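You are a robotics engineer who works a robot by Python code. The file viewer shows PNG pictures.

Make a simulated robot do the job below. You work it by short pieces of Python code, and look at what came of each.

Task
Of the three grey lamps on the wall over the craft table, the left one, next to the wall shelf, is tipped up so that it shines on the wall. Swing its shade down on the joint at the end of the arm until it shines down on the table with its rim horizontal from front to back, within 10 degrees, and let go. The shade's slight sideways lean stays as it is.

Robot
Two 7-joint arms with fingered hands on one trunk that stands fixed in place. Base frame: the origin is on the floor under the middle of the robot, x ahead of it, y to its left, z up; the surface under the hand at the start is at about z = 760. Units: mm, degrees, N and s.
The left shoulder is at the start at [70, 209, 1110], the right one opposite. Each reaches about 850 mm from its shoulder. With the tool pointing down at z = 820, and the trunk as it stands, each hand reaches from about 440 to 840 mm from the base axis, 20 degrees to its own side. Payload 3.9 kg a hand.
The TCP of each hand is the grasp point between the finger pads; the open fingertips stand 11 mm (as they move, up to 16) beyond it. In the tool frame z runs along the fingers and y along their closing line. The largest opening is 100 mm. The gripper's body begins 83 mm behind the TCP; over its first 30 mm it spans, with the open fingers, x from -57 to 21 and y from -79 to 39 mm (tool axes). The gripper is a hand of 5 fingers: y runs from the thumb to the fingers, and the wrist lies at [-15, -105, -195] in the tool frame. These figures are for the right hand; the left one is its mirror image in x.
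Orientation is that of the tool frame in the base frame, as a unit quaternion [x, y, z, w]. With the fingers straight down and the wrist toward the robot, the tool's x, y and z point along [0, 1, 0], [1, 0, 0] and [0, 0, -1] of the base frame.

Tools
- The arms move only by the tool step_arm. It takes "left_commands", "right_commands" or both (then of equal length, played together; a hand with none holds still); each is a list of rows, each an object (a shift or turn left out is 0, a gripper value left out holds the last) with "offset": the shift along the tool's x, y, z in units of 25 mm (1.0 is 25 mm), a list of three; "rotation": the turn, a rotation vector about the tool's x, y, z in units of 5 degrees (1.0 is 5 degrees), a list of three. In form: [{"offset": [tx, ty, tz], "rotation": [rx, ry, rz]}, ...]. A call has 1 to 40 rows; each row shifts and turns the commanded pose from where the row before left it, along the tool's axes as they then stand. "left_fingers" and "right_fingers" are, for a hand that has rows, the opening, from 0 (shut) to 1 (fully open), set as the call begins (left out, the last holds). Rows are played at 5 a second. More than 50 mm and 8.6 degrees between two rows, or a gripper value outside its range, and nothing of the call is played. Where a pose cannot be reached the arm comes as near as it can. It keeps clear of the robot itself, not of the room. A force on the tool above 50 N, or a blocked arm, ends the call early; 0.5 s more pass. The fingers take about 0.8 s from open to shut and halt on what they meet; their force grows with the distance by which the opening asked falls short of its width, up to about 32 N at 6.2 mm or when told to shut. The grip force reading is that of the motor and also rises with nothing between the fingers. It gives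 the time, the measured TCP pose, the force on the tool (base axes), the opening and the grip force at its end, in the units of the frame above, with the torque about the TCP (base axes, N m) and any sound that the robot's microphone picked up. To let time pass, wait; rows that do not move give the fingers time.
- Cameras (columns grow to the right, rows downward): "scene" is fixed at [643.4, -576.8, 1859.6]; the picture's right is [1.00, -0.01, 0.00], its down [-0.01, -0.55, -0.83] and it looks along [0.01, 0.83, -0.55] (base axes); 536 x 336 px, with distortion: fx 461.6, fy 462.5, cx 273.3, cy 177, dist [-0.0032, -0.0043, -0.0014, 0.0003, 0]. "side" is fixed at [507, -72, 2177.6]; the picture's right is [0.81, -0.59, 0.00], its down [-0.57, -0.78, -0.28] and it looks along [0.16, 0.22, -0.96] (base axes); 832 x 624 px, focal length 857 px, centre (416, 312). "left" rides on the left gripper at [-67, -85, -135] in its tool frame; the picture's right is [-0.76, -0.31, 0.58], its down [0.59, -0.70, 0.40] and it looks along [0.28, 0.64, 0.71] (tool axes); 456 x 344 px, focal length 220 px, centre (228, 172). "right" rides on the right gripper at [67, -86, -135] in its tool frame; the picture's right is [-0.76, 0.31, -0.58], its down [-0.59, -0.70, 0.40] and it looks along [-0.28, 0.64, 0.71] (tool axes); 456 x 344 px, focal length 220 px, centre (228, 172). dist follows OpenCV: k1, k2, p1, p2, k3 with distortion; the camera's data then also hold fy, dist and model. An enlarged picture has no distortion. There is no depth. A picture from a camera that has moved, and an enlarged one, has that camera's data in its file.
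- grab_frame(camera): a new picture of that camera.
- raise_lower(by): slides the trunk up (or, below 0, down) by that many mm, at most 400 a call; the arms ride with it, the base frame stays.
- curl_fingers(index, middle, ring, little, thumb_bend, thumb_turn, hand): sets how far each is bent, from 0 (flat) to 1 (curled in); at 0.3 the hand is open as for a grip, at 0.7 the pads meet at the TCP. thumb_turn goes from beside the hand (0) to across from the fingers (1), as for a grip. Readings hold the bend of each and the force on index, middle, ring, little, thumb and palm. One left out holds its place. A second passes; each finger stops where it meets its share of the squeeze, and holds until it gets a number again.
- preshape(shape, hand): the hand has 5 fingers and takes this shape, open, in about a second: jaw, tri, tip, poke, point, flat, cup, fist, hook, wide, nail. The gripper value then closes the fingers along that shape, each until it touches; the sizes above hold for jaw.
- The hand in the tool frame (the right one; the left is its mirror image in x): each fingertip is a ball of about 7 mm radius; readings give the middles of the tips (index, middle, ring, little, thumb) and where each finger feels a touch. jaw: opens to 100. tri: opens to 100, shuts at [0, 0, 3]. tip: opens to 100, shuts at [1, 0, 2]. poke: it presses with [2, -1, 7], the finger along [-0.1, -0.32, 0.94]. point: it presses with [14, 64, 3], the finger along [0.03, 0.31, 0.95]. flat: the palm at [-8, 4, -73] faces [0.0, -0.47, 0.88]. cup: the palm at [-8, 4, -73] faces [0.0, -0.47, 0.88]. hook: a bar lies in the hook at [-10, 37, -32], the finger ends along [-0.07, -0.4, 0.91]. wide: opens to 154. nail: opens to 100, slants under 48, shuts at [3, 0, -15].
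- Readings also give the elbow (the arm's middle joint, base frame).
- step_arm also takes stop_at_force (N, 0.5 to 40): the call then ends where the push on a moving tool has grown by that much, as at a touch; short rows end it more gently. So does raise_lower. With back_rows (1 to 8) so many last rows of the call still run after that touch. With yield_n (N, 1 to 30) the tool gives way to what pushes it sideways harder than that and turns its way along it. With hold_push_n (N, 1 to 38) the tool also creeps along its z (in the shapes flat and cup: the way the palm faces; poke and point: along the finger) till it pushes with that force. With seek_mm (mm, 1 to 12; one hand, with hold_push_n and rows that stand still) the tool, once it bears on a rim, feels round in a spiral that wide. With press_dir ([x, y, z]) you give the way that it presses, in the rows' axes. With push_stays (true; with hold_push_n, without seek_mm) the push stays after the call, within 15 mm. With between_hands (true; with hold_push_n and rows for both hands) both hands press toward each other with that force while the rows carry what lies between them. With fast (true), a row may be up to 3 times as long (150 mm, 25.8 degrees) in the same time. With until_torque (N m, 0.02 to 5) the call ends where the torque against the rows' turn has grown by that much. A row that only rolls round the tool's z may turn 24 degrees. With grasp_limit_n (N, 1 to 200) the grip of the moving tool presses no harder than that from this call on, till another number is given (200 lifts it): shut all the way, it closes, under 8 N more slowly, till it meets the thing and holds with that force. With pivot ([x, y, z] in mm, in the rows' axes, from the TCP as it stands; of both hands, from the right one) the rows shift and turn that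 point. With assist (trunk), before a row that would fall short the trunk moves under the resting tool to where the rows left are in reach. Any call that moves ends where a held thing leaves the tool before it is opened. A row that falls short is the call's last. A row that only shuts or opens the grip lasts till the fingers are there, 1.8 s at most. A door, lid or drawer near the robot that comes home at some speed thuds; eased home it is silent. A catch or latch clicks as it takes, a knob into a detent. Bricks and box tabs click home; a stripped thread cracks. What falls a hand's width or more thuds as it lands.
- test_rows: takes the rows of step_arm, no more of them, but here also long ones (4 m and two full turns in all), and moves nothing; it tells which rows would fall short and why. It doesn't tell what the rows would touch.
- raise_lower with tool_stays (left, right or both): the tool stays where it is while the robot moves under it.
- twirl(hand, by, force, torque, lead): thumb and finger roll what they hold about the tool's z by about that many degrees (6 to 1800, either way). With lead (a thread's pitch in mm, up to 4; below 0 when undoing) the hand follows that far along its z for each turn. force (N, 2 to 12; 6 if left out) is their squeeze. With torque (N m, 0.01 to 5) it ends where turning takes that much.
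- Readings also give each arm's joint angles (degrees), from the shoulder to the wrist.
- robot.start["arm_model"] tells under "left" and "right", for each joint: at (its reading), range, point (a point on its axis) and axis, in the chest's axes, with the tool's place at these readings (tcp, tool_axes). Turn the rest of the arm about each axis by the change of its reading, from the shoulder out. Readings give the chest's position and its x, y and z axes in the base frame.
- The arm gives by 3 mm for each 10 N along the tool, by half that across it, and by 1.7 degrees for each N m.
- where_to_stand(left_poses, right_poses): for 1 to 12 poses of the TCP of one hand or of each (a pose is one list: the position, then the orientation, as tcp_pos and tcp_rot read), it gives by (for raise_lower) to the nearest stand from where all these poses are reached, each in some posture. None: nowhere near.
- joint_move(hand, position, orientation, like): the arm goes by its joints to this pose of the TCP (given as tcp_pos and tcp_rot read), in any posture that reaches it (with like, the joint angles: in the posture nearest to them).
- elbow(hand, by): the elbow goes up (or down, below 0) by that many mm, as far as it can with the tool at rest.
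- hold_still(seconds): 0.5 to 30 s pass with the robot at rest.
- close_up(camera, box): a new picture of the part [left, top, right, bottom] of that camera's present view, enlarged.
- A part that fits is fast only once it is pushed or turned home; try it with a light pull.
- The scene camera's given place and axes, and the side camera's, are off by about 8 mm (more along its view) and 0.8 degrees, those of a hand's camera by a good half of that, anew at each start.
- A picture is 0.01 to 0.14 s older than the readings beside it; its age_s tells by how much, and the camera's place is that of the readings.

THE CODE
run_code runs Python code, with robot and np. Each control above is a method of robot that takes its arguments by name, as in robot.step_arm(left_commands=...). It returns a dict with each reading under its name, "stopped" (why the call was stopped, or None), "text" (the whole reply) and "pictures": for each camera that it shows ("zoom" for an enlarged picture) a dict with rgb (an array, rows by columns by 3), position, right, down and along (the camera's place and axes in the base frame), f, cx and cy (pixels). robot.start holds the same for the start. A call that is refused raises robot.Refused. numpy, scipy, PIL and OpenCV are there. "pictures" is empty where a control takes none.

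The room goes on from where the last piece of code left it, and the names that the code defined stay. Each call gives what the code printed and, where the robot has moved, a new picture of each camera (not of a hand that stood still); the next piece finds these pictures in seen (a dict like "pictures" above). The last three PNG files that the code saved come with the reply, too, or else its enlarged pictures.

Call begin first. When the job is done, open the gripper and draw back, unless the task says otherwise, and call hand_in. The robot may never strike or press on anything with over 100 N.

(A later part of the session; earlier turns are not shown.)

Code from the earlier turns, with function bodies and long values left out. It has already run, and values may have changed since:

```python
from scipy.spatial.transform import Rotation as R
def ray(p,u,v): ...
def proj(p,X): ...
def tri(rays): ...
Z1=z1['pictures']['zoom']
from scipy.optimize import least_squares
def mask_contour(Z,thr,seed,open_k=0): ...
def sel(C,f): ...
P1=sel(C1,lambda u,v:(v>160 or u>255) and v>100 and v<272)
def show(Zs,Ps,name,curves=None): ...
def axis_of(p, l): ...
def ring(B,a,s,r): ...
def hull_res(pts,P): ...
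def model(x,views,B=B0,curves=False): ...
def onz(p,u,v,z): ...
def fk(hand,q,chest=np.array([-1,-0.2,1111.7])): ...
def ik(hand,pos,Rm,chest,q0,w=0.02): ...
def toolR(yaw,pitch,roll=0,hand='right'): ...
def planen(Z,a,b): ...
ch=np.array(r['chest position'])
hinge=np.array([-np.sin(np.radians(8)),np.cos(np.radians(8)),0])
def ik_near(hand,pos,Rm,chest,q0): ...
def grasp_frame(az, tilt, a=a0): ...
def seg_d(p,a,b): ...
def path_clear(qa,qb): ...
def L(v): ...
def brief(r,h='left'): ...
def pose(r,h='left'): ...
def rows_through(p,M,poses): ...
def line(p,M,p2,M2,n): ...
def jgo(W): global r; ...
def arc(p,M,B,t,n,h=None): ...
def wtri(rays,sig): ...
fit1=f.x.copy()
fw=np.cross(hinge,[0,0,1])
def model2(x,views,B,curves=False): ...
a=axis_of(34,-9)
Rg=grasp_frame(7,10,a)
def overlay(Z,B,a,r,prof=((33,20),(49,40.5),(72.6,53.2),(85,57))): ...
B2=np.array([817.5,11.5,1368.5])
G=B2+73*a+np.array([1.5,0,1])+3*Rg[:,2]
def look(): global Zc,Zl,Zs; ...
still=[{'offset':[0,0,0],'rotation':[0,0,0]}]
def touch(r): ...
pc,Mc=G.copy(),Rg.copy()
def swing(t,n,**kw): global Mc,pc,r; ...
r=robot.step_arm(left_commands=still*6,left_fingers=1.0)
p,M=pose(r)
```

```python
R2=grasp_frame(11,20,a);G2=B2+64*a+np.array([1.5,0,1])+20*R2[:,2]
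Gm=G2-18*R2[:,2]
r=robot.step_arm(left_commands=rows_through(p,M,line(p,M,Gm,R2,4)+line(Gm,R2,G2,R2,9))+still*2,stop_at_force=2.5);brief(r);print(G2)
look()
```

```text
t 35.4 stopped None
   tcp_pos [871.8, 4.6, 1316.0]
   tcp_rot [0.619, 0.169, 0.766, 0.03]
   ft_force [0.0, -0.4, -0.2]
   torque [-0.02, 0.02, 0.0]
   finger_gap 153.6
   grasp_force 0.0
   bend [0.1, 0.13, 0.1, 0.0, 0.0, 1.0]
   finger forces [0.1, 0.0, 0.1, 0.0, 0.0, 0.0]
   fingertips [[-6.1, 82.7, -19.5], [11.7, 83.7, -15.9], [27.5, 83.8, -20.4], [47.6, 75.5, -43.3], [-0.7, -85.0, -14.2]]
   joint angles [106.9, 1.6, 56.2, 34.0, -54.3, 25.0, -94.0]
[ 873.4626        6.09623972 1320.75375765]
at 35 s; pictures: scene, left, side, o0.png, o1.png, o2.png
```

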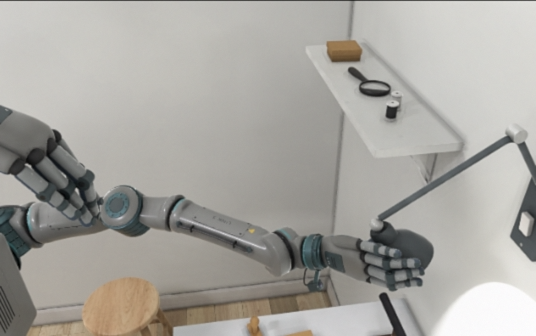

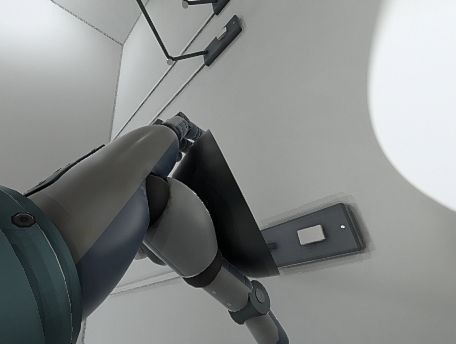

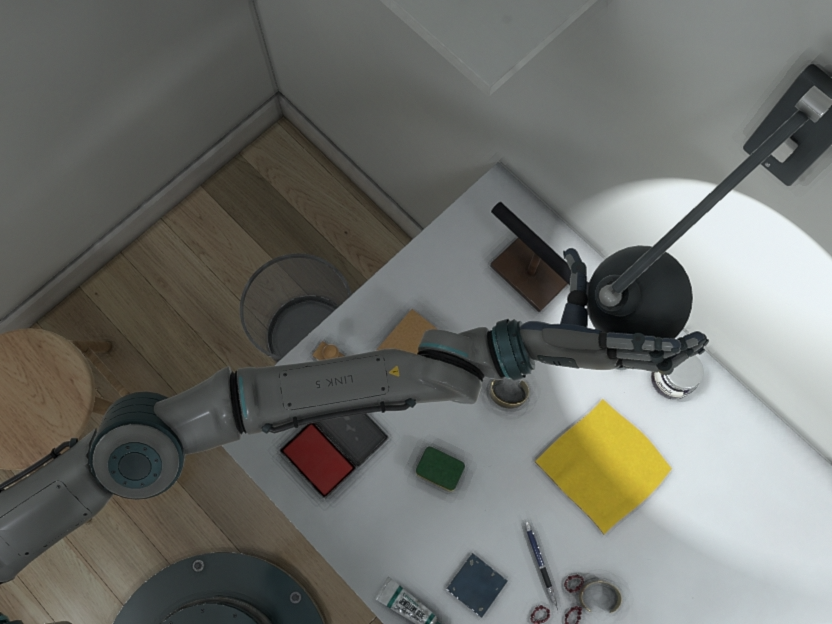

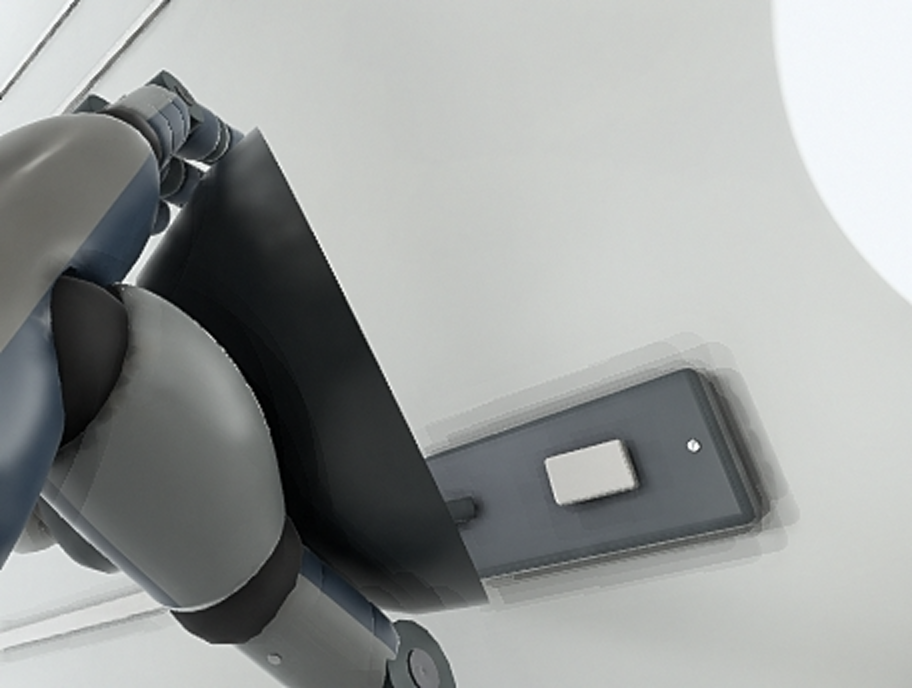

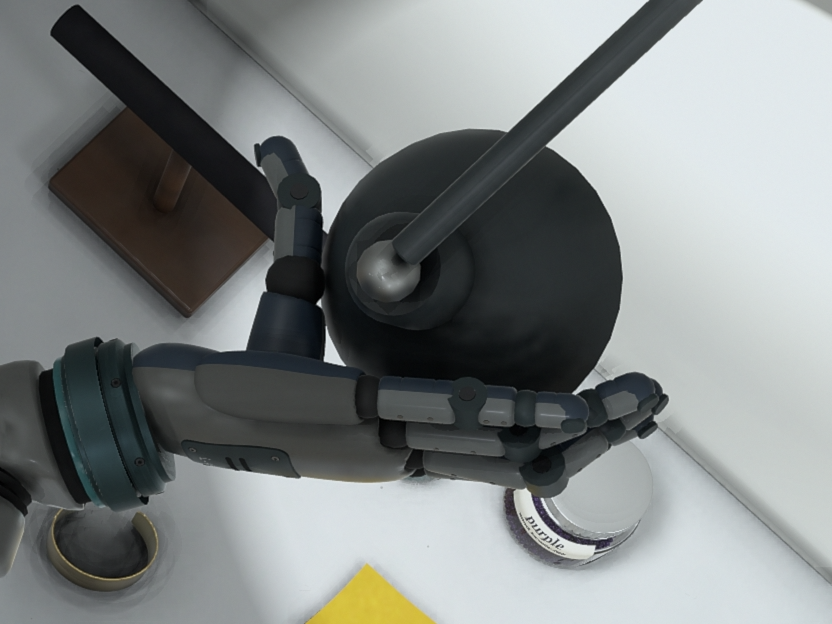

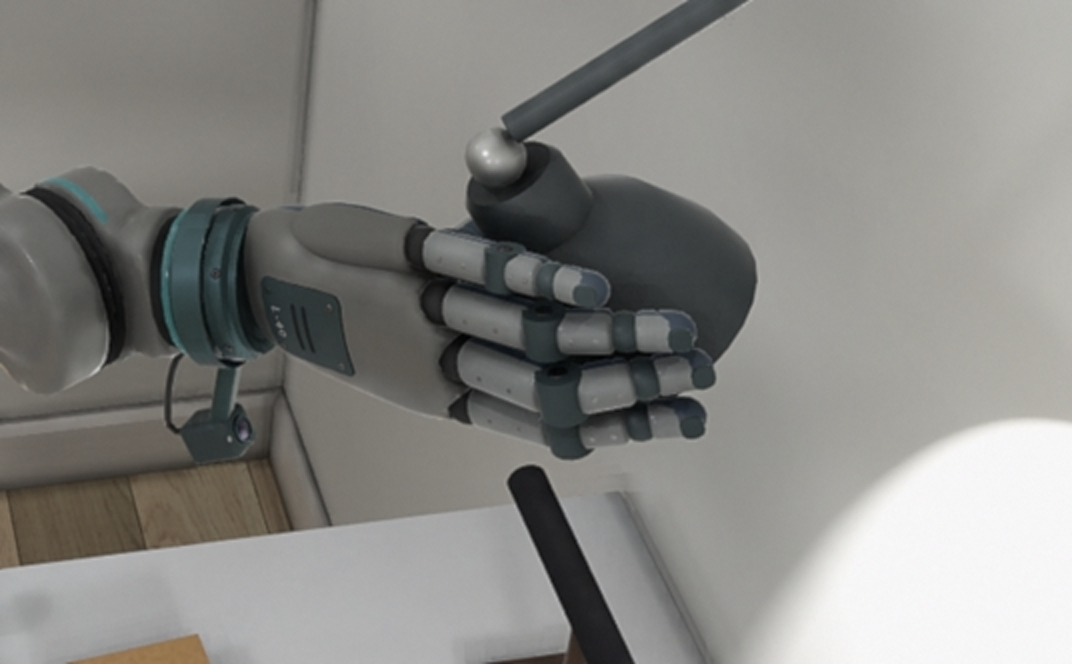

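```python
r=robot.step_arm(left_commands=still*10,left_fingers=0.3,grasp_limit_n=10);brief(r)
def shade_coords(r,B,a):
    p,M=pose(r);e1=np.cross(hinge,a);e1/=-np.linalg.norm(e1);e2=np.cross(-a,e1)
    for n,t in zip(('index','middle','ring','little','thumb'),r.get('left_touch',[None]*5)):
        if t is None: continue
        d=p+M@np.array(t)-B
        print('  ',n,'s %.0f r %.0f phi %.0f'%(d@a,np.hypot(d@e1,d@e2),np.degrees(np.arctan2(d@e2,d@e1))))
    F=np.array(r['left_ft_force']);T=np.cross((p-B)/1000,F)+np.array(r['left_torque'])
    print('   torque on shade about hinge %.2f, about fw %.2f'%(-T@hinge,-T@fw))
shade_coords(r,B2,a)
look()
```

```text
t 38.0 stopped None
   tcp_pos [869.4, 3.8, 1317.3]
   tcp_rot [0.619, 0.17, 0.766, 0.031]
   ft_force [-4.1, -2.7, 0.8]
   torque [-0.06, -0.03, -0.03]
   finger_gap 121.0
   grasp_force 9.6
   bend [0.27, 0.36, 0.35, 0.37, 0.0, 1.0]
   finger forces [6.5, 4.3, 0.0, 0.0, 9.6, 0.0]
   fingertips [[-5.8, 62.4, -5.4], [12.0, 49.1, 4.5], [26.8, 51.9, 0.2], [43.2, 48.5, -19.3], [0.2, -78.7, -9.4]]
   joint angles [107.1, 1.7, 56.2, 34.4, -53.9, 25.1, -94.3]
   left_touch [[-7.7, 52.1, -23.2], [7.3, 45.5, -1.4], None, None, [1.9, -35.2, -43.9]]
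   index s 70 r 54 phi -90
   middle s 64 r 49 phi -60
   thumb s 55 r 43 phi 137
   torque on shade about hinge -0.17, about fw 0.18
at 38 s; pictures: scene, left, side, o0.png, o1.png, o2.png
```

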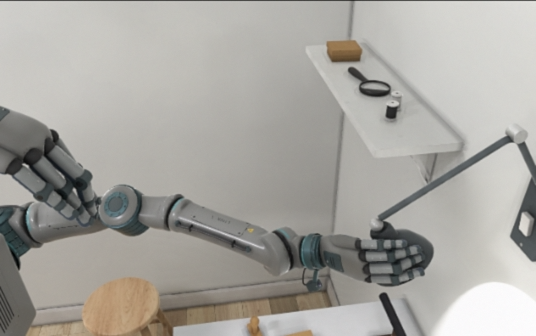

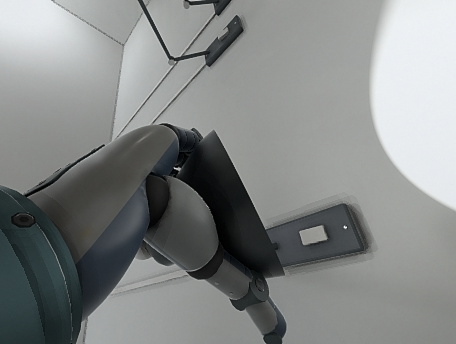

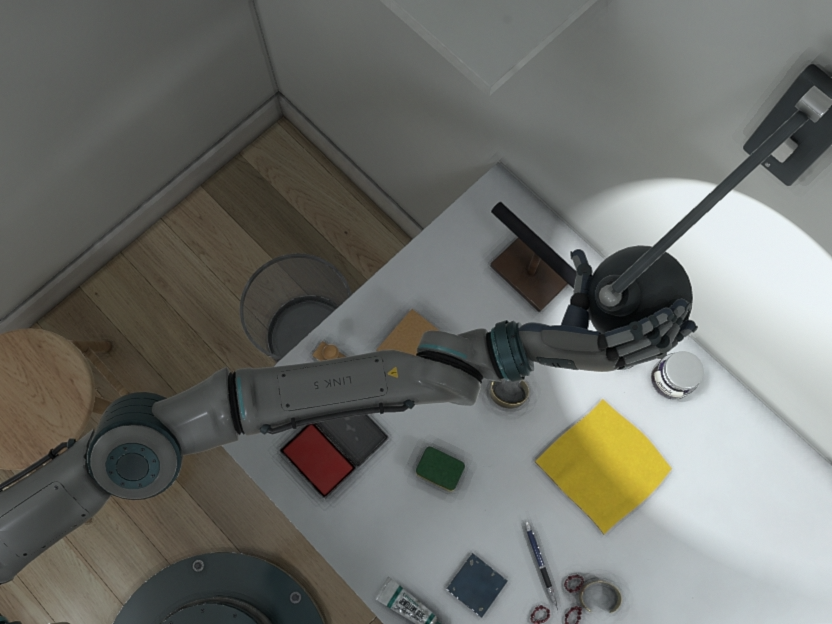

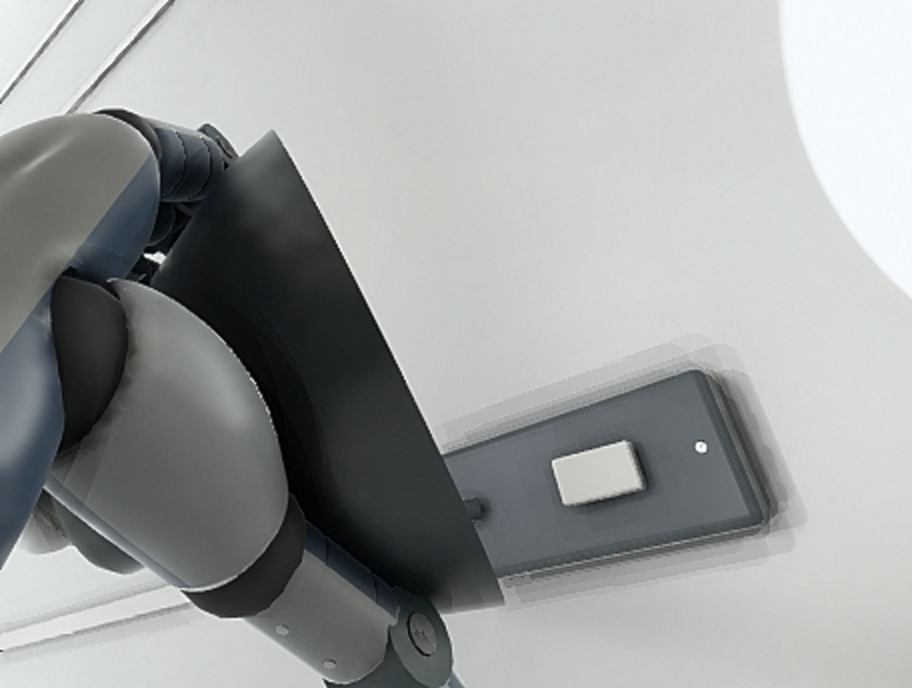

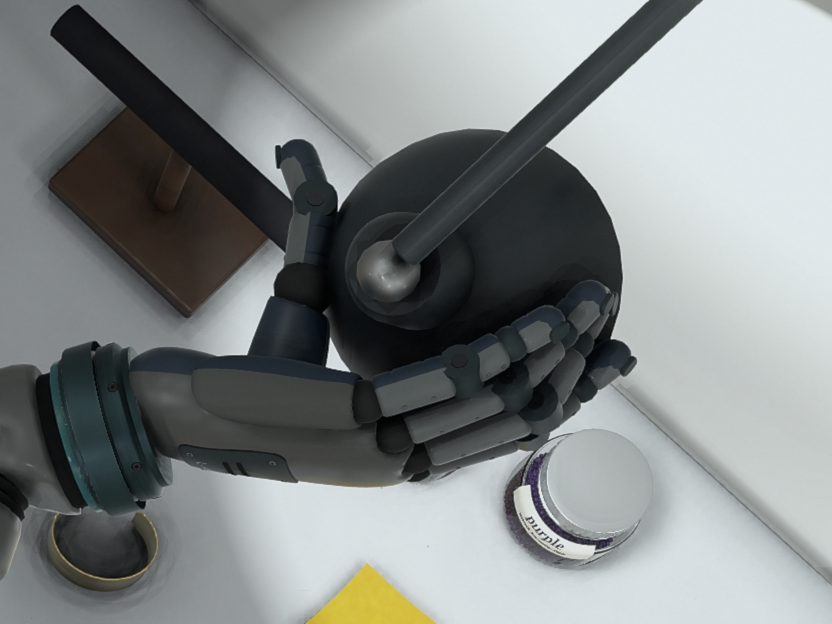

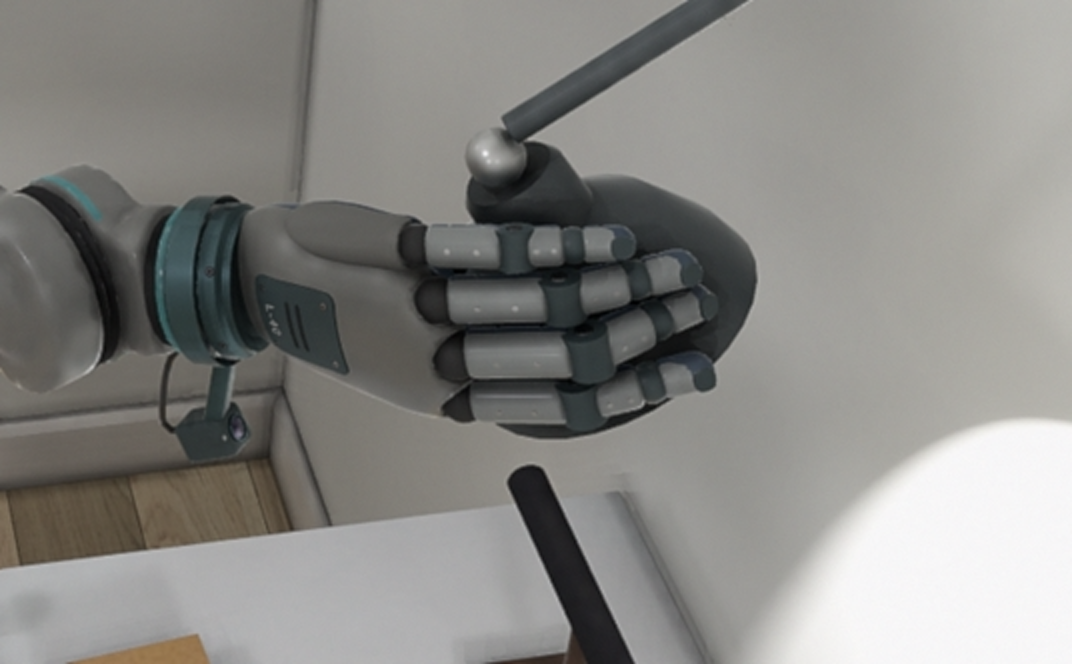

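```python
Rg=R2.copy()
pc,Mc=G2+np.array([-1.6,-1.5,-4.5]),R2.copy()
r=robot.step_arm(left_commands=still*4,left_fingers=0.25,grasp_limit_n=18);brief(r);shade_coords(r,B2,a)
for k in range(2):
    swing(4,4,stop_at_force=15);shade_coords(r,B2,a)
look()
```

```text
t 39.3 stopped None
   tcp_pos [866.2, -1.8, 1320.6]
   tcp_rot [0.62, 0.169, 0.766, 0.03]
   ft_force [-5.9, -7.1, 4.3]
   torque [0.07, 0.09, 0.12]
   finger_gap 96.5
   grasp_force 18.5
   bend [0.29, 0.41, 0.4, 0.41, 0.19, 0.99]
   finger forces [16.7, 6.9, 0.0, 0.0, 16.7, 0.0]
   fingertips [[-6.2, 57.6, -1.3], [12.6, 43.4, 3.5], [26.4, 45.2, 0.0], [42.6, 44.3, -16.5], [3.0, -61.1, 0.8]]
   joint angles [107.2, 1.4, 56.3, 34.4, -53.0, 24.9, -95.1]
   left_touch [[-7.8, 47.0, -20.1], [8.9, 39.4, 3.8], None, None, [0.2, -57.3, -0.7]]
   index s 68 r 54 phi -89
   middle s 61 r 50 phi -57
   thumb s 68 r 52 phi 88
   torque on shade about hinge -0.21, about fw 0.30
every row is in reach
t 40.7 stopped None
   tcp_pos [864.1, -1.9, 1321.6]
   tcp_rot [0.644, 0.173, 0.745, 0.028]
   ft_force [-1.5, -7.5, 11.8]
   torque [-0.12, 0.05, -0.08]
   finger_gap 95.0
   grasp_force 17.8
   bend [0.29, 0.42, 0.4, 0.41, 0.21, 0.99]
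   finger forces [18.6, 6.0, 0.0, 0.1, 13.4, 0.0]
   fingertips [[-3.5, 55.9, -1.2], [12.2, 41.7, 5.0], [26.4, 45.2, 0.0], [42.6, 44.3, -16.5], [3.1, -60.8, 2.1]]
   joint angles [109.5, 2.7, 56.3, 37.6, -44.7, 21.5, -99.0]
   left_touch [[-7.6, 45.1, -18.5], [9.3, 38.1, 4.7], None, None, [-0.3, -56.3, 0.0]]
  cmd [ 868.1    4.1 1312.7] turned [-0.7  4.1 -0.6]
   index s 66 r 53 phi -89
   middle s 60 r 49 phi -56
   thumb s 66 r 51 phi 89
   torque on shade about hinge 0.34, about fw 0.68
every row is in reach
t 42.1 stopped None
   tcp_pos [861.8, -3.0, 1317.0]
   tcp_rot [0.669, 0.178, 0.721, 0.026]
   ft_force [-0.3, -8.4, 11.9]
   torque [-0.16, 0.08, -0.03]
   finger_gap 94.6
   grasp_force 18.3
   bend [0.29, 0.42, 0.4, 0.41, 0.22, 0.99]
   finger forces [18.7, 6.1, 0.0, 0.0, 12.7, 0.0]
   fingertips [[-4.0, 55.9, -1.3], [12.2, 41.7, 5.0], [26.4, 45.2, 0.0], [42.6, 44.3, -16.5], [3.1, -59.9, 1.9]]
   joint angles [112.5, 3.5, 53.8, 40.9, -34.0, 18.7, -103.1]
   left_touch [[-7.3, 45.8, -19.0], [9.2, 37.4, 5.3], None, None, [0.3, -56.2, -0.1]]
  cmd [ 864.2    3.5 1309.4] turned [-1.4  8.1 -0.7]
   index s 67 r 54 phi -93
   middle s 64 r 46 phi -58
   thumb s 68 r 50 phi 95
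   torque on shade about hinge 0.32, about fw 0.82
at 42 s; pictures: scene, left, side, o0.png, o1.png, o2.png
```

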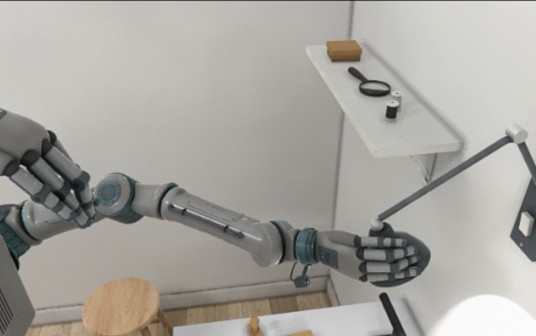

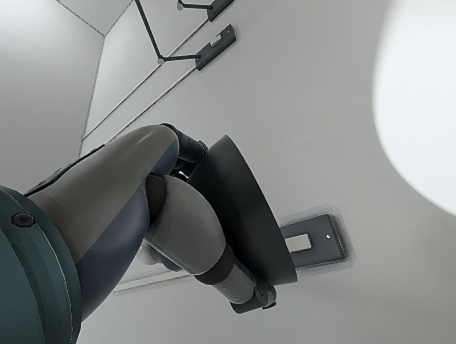

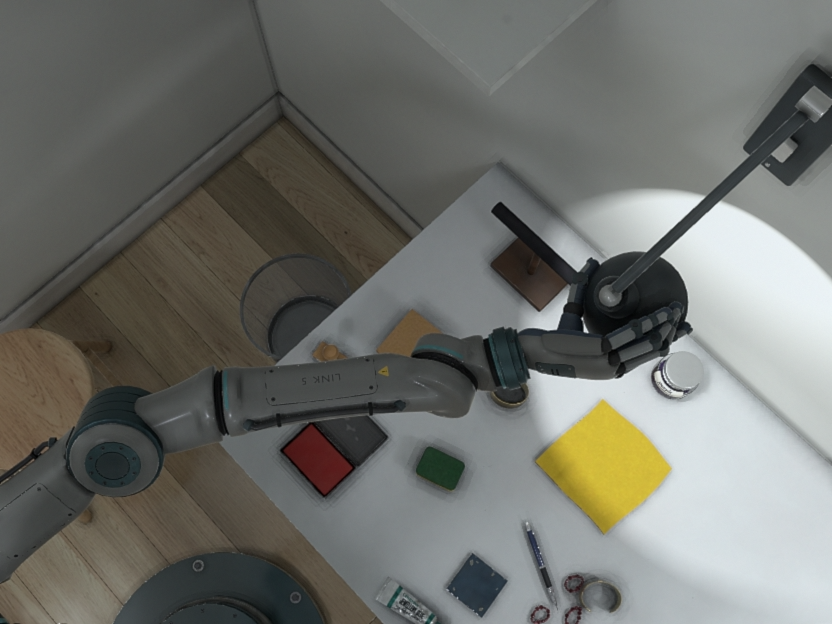

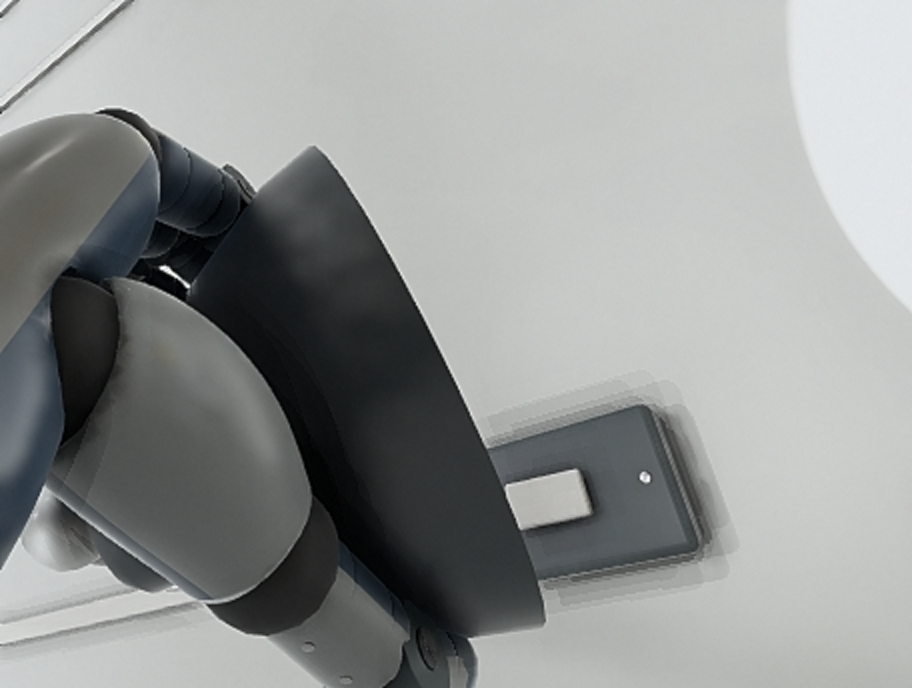

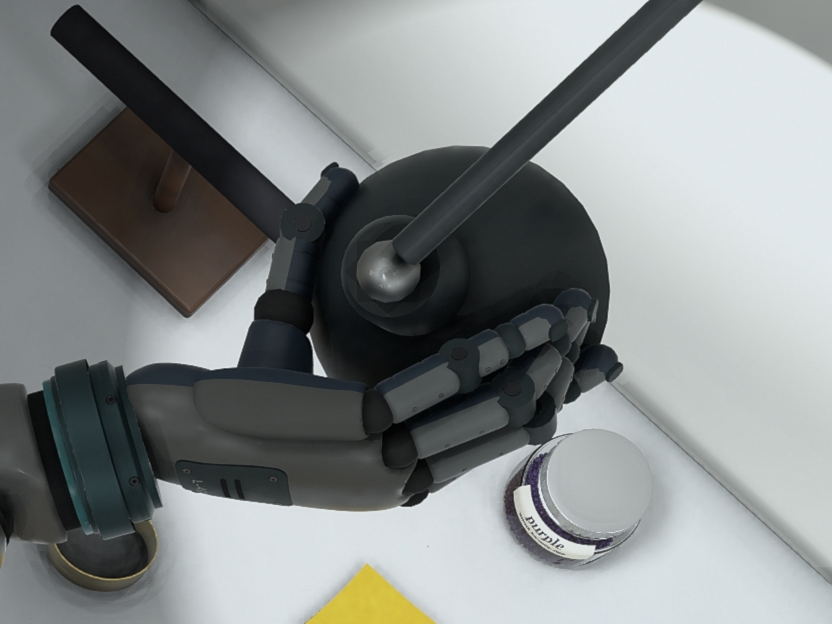

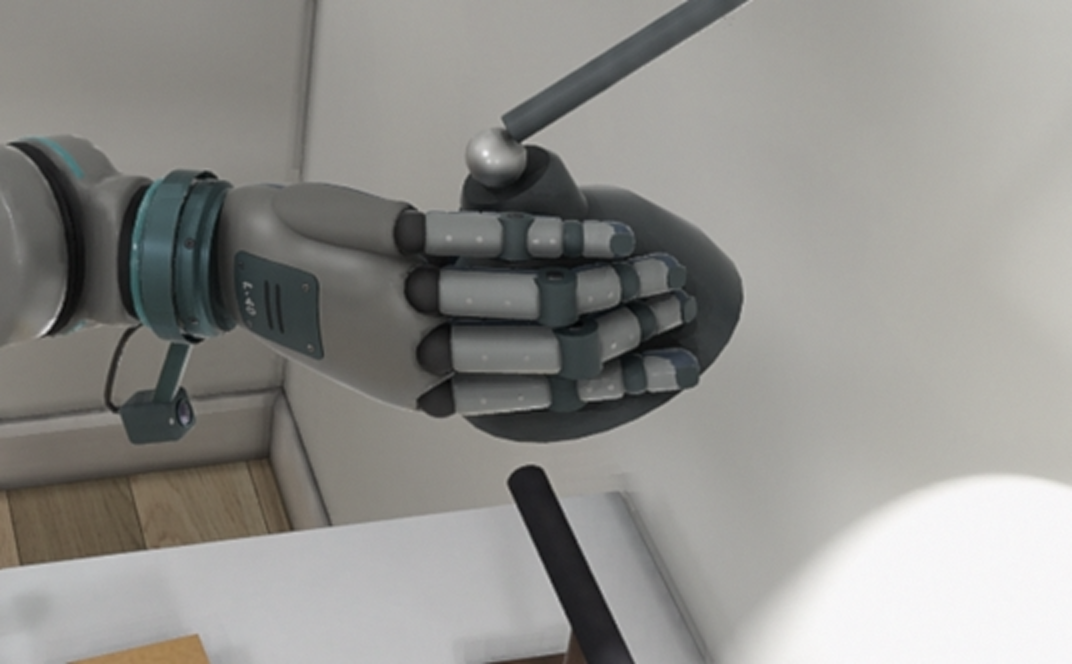

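```python
p2=pc-4*hinge+np.array([0,0,1.0])
r=robot.step_arm(left_commands=rows_through(pc,Mc,line(pc,Mc,p2,Mc,3))+still*2);pc=p2;brief(r)
def cur_axis(t): return R.from_rotvec(hinge*np.radians(t)).apply(a)
shade_coords(r,B2,cur_axis(5))
for k in range(2):
    swing(7,7,stop_at_force=15);shade_coords(r,B2,cur_axis(12+7*k))
    if r['stopped']: break
look()
```

```text
t 43.4 stopped None
   tcp_pos [859.3, -4.0, 1318.1]
   tcp_rot [0.669, 0.178, 0.721, 0.026]
   ft_force [-4.5, -5.2, 9.4]
   torque [-0.1, 0.07, -0.09]
   finger_gap 92.1
   grasp_force 18.1
   bend [0.31, 0.44, 0.4, 0.41, 0.21, 0.99]
   finger forces [18.9, 4.8, 0.0, 0.0, 15.9, 0.0]
   fingertips [[-4.4, 55.1, 0.2], [13.5, 40.1, 4.9], [26.4, 45.2, 0.0], [42.6, 44.3, -16.5], [2.6, -62.4, 2.1]]
   joint angles [112.3, 3.0, 53.9, 40.1, -34.0, 18.3, -102.8]
   left_touch [[-7.4, 44.6, -19.4], [9.4, 36.1, 4.0], None, None, [0.3, -57.3, -0.4]]
   index s 65 r 54 phi -90
   middle s 59 r 48 phi -57
   thumb s 66 r 50 phi 90
   torque on shade about hinge 0.02, about fw 0.52
every row is in reach
t 45.4 stopped None
   tcp_pos [854.6, -3.4, 1314.6]
   tcp_rot [0.711, 0.186, 0.678, 0.021]
   ft_force [-0.4, -6.5, 10.9]
   torque [-0.15, 0.07, 0.06]
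   finger_gap 91.9
   grasp_force 17.8
   bend [0.32, 0.44, 0.4, 0.41, 0.21, 0.99]
   finger forces [17.1, 5.6, 0.0, 0.0, 13.9, 0.0]
   fingertips [[-3.6, 54.3, -0.3], [12.3, 40.3, 4.9], [26.1, 44.1, -0.1], [42.6, 44.3, -16.5], [2.6, -62.4, 2.1]]
   joint angles [117.8, 1.6, 45.7, 42.4, -15.9, 12.8, -104.8]
   left_touch [[-7.5, 43.3, -18.2], [10.1, 36.1, 3.4], None, None, [0.6, -56.9, 0.8]]
  cmd [ 857.4   -1.5 1305.3] turned [-2.5 15.  -0.6]
   index s 65 r 51 phi -87
   middle s 58 r 48 phi -55
   thumb s 65 r 51 phi 86
   torque on shade about hinge 0.22, about fw 0.70
every row is in reach
t 47.6 stopped None
   tcp_pos [846.9, -5.7, 1310.7]
   tcp_rot [0.749, 0.194, 0.633, 0.012]
   ft_force [2.0, -6.0, 12.9]
   torque [-0.15, 0.11, 0.08]
   finger_gap 92.8
   grasp_force 17.7
   bend [0.32, 0.44, 0.4, 0.41, 0.22, 0.99]
   finger forces [16.4, 5.4, 0.0, 0.0, 12.4, 0.0]
   fingertips [[-3.6, 54.3, -0.3], [12.3, 39.5, 5.5], [26.1, 44.1, -0.1], [42.6, 44.3, -16.5], [3.0, -61.2, 1.9]]
   joint angles [123.7, -2.0, 34.3, 43.7, 0.0, 6.2, -100.6]
   left_touch [[-7.1, 42.5, -18.8], [10.1, 36.0, 3.7], None, None, [-0.1, -56.6, 1.3]]
  cmd [ 849.5   -2.6 1301.2] turned [-3.3 21.8 -0.1]
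   index s 65 r 52 phi -89
   middle s 58 r 48 phi -56
   thumb s 66 r 50 phi 88
   torque on shade about hinge 0.28, about fw 0.77
at 48 s; pictures: scene, left, side, o0.png, o1.png, o2.png
```

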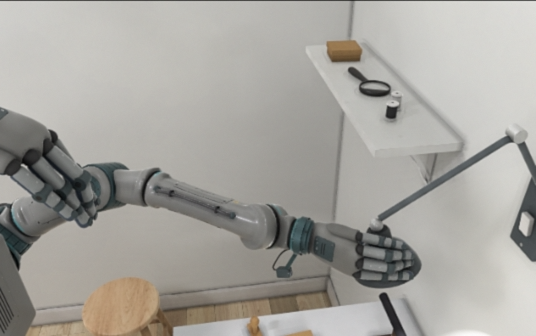

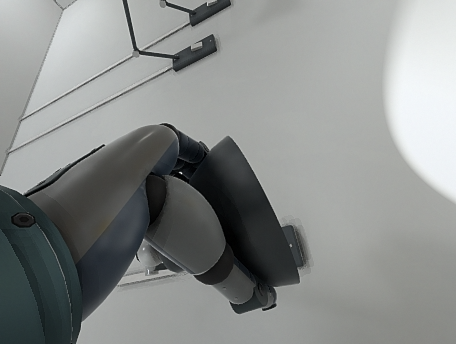

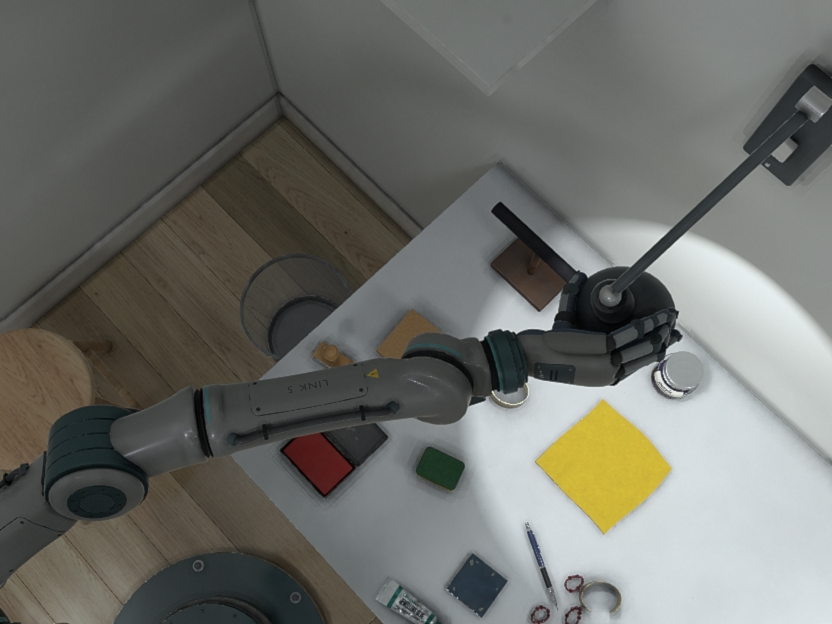

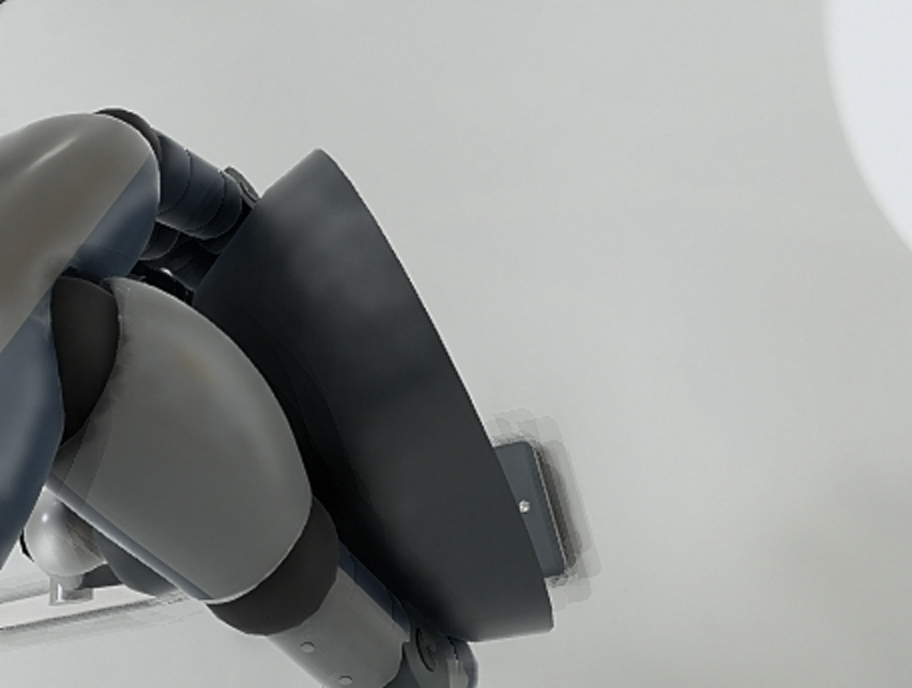

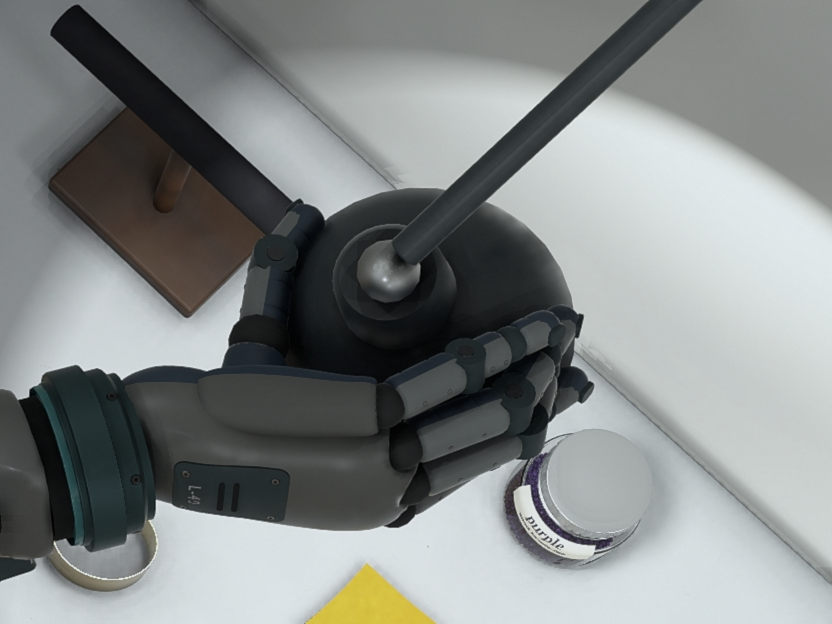

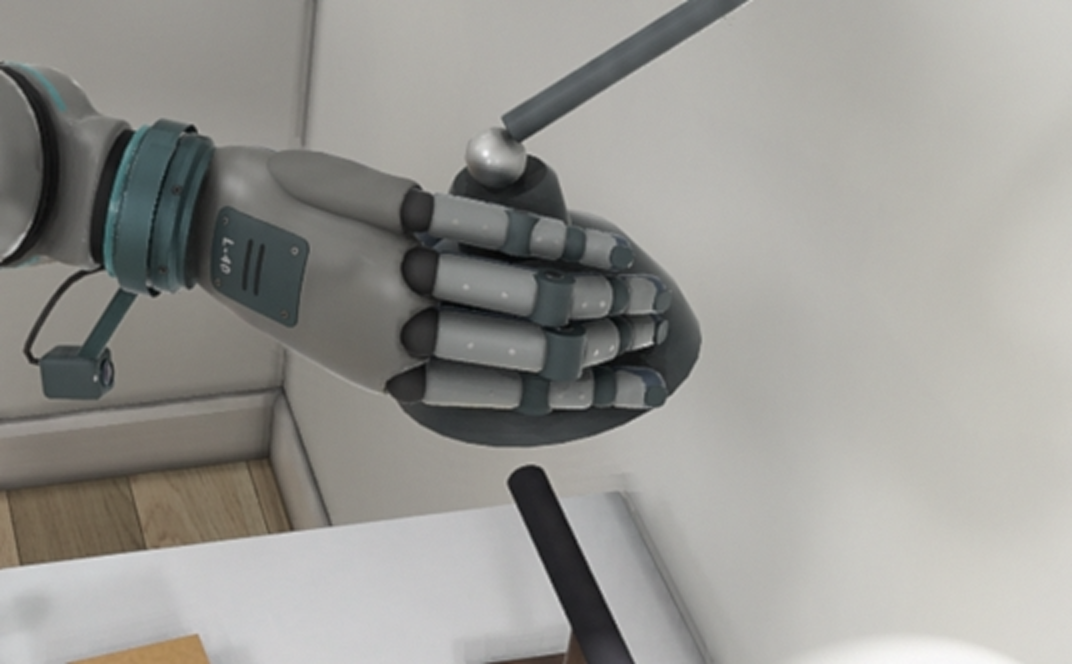

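```python
for k in range(2):
    swing(7,8,stop_at_force=12);shade_coords(r,B2,cur_axis(26+7*k))
    if r['stopped']: break
look()
```

```text
every row is in reach
t 49.9 stopped None
   tcp_pos [838.3, -5.8, 1307.9]
   tcp_rot [0.787, 0.201, 0.583, 0.006]
   ft_force [4.5, -6.7, 12.7]
   torque [-0.15, 0.13, 0.06]
   finger_gap 91.4
   grasp_force 18.6
   bend [0.32, 0.43, 0.4, 0.41, 0.22, 0.99]
   finger forces [18.7, 5.3, 0.0, 0.1, 12.6, 0.1]
   fingertips [[-3.6, 54.3, -0.3], [12.3, 39.5, 5.5], [26.1, 44.1, -0.1], [42.6, 44.3, -16.5], [3.0, -61.2, 1.9]]
   joint angles [127.3, -5.9, 24.6, 42.3, 9.9, -3.7, -91.2]
   left_touch [[-7.4, 42.6, -17.8], [10.2, 35.9, 3.2], None, None, [0.7, -55.4, 1.2]]
  cmd [ 841.1   -3.8 1298.1] turned [-4.4 29.  -0. ]
   index s 65 r 51 phi -89
   middle s 57 r 46 phi -57
   thumb s 65 r 49 phi 89
   torque on shade about hinge 0.29, about fw 0.82
every row is in reach
t 52.0 stopped None
   tcp_pos [832.7, -7.6, 1305.6]
   tcp_rot [0.818, 0.206, 0.537, 0.003]
   ft_force [5.7, -6.0, 14.1]
   torque [-0.16, 0.11, 0.13]
   finger_gap 91.4
   grasp_force 17.9
   bend [0.32, 0.43, 0.4, 0.41, 0.22, 0.99]
   finger forces [18.6, 5.6, 0.0, 0.0, 12.9, 0.0]
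   fingertips [[-3.7, 53.7, 0.4], [12.3, 39.5, 5.5], [26.1, 44.1, -0.1], [42.6, 44.3, -16.5], [3.0, -61.2, 1.9]]
   joint angles [127.9, -8.5, 19.0, 38.2, 14.6, -14.5, -81.1]
   left_touch [[-7.0, 43.2, -18.4], [10.5, 36.6, 3.6], None, None, [1.5, -55.9, 1.4]]
  cmd [ 832.5   -5.  1296. ] turned [-5.5 35.3 -0.1]
   index s 65 r 52 phi -88
   middle s 58 r 49 phi -56
   thumb s 65 r 49 phi 86
   torque on shade about hinge 0.35, about fw 0.86
at 52 s; pictures: scene, left, side, o0.png, o1.png, o2.png
```

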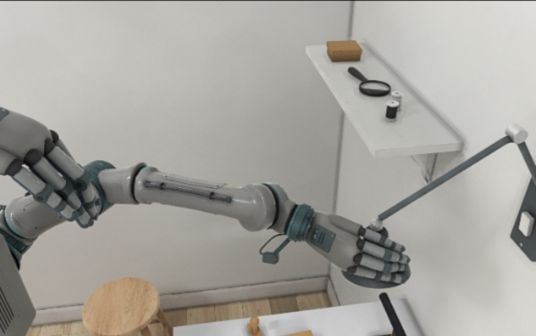

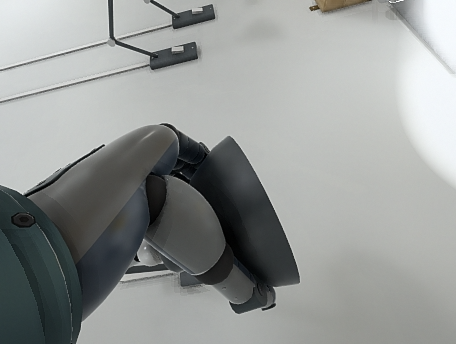

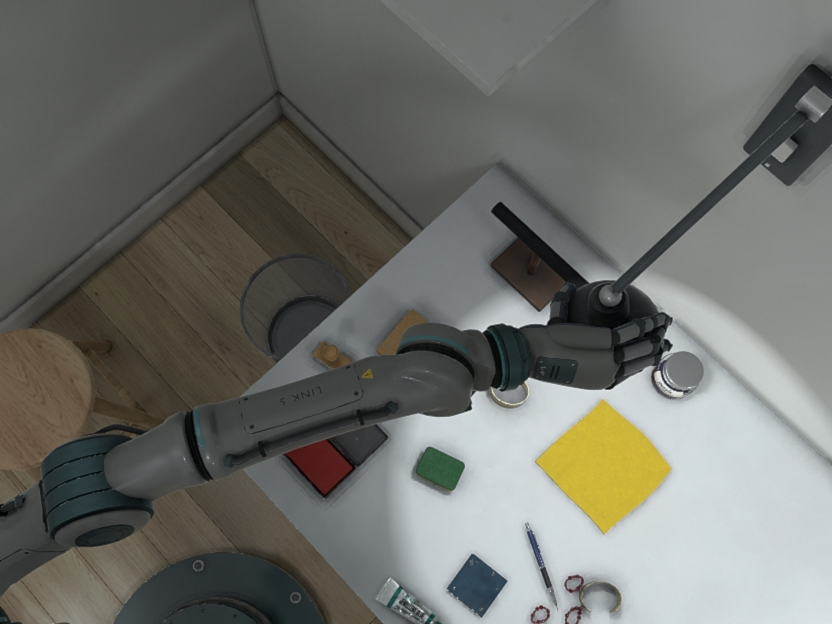

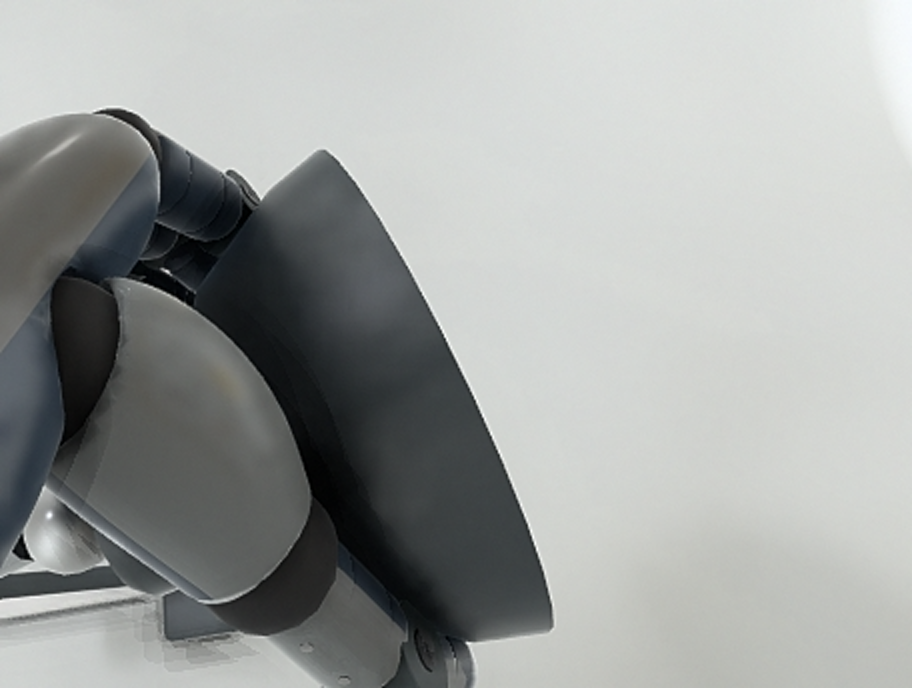

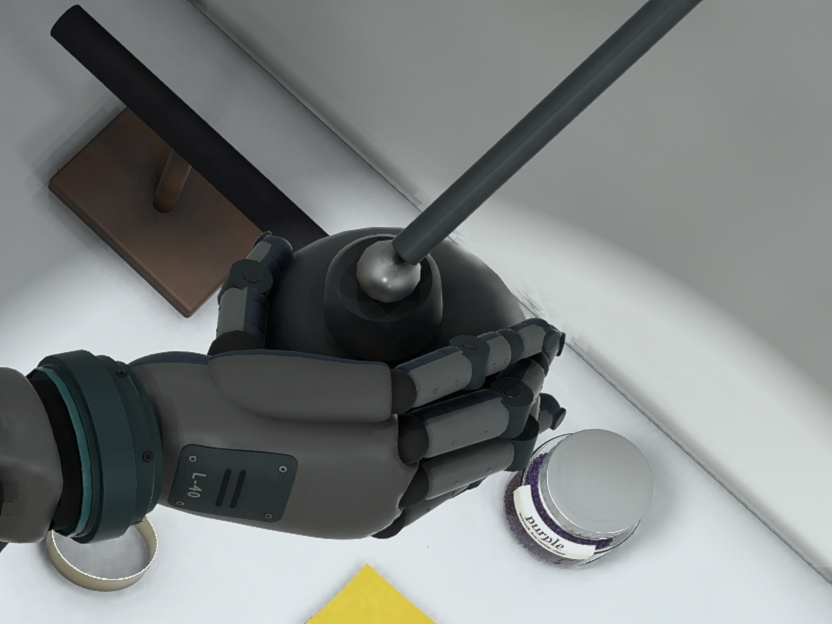

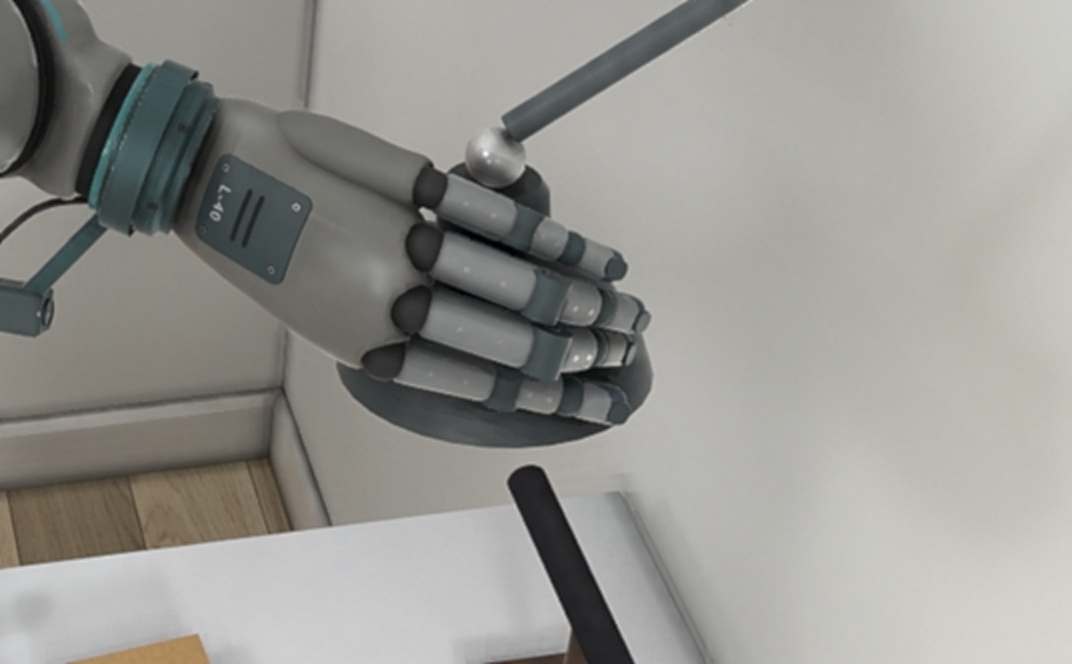

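```python
Cc=mask_contour(Zc,135,(250,212),3)
Pc=sel(Cc,lambda u,v:(v>190 and u<255 and u>170 and v<228) or (u>322 and 172<v<198))
def fit_axis(views,B,prof,x0=(0,-13)):
    f=least_squares(lambda x:model(np.concatenate([x,prof]),views,B),np.array(x0,float),loss='soft_l1',f_scale=0.5)
    ax=axis_of(*f.x)
    return f.x,np.degrees(np.arctan2(ax@fw,-ax[2])).round(1),np.degrees(np.arcsin(ax@hinge)).round(1),np.std(f.fun).round(2)
prof=fit1[2:]
print('start, scene only',fit_axis([(Z1,P1,(188,95))],B2,prof,(30,-9)))
v=[(Zc,Pc,(248,78))]
o=fit_axis(v,B2,prof);print('now',o)
show([Zc],[Pc],'c.png',model(np.concatenate([o[0],prof]),v,B2,curves=True))
```

```text
start, scene only (array([ 35.07990843, -10.17586171]), np.float64(33.6), np.float64(-14.7), np.float64(0.38))
now (array([  2.27923729, -17.16040588]), np.float64(-0.2), np.float64(-17.3), np.float64(0.44))
at 52 s; pictures: c.png
```

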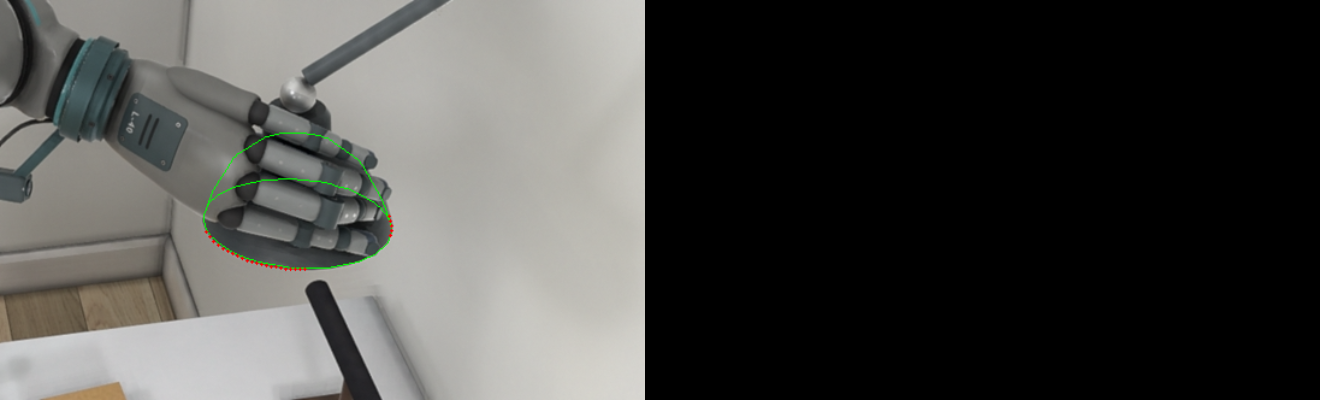

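```python
p2=pc+np.array([1.0,-1.5,5.0])
r=robot.step_arm(left_commands=rows_through(pc,Mc,line(pc,Mc,p2,Mc,4))+still*3,grasp_limit_n=6,left_fingers=0.25);pc=p2;brief(r);shade_coords(r,B2,cur_axis(33))
r=robot.step_arm(left_commands=still*7,left_fingers=1.0);brief(r)
look()
```

```text
t 53.9 stopped None
   tcp_pos [832.8, -7.9, 1305.6]
   tcp_rot [0.821, 0.205, 0.533, 0.004]
   ft_force [0.7, -3.6, 6.0]
   torque [-0.19, 0.01, 0.06]
   finger_gap 97.1
   grasp_force 5.9
   bend [0.31, 0.43, 0.4, 0.41, 0.04, 0.98]
   finger forces [6.5, 1.8, 0.0, 0.0, 1.2, 0.0]
   fingertips [[-3.8, 55.0, -0.2], [11.7, 41.2, 3.7], [26.1, 44.1, -0.1], [42.6, 44.3, -16.5], [-0.2, -63.6, 0.2]]
   joint angles [127.7, -8.9, 18.5, 37.5, 14.8, -15.3, -80.1]
   left_touch [[-7.9, 42.5, -18.9], [9.7, 37.4, 3.0], None, None, [-3.3, -58.2, 1.1]]
   index s 66 r 52 phi -89
   middle s 58 r 49 phi -57
   thumb s 69 r 51 phi 89
   torque on shade about hinge 0.05, about fw 0.55
t 57.7 stopped None
   tcp_pos [832.9, -7.8, 1309.2]
   tcp_rot [0.82, 0.208, 0.533, 0.005]
   ft_force [-0.4, -0.1, 0.2]
   torque [-0.02, 0.01, 0.01]
   finger_gap 153.1
   grasp_force 0.0
   bend [0.1, 0.13, 0.09, 0.0, 0.0, 1.0]
   finger forces [0.0, 0.0, 0.0, 0.1, 0.0, 0.0]
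   fingertips [[-6.4, 83.2, -20.7], [11.3, 84.1, -16.9], [26.8, 84.7, -20.4], [47.5, 75.3, -43.1], [-0.2, -84.9, -13.9]]
   joint angles [127.9, -9.0, 18.4, 37.4, 14.8, -15.2, -79.7]
at 58 s; pictures: scene, left, side, o0.png, o1.png, o2.png
```

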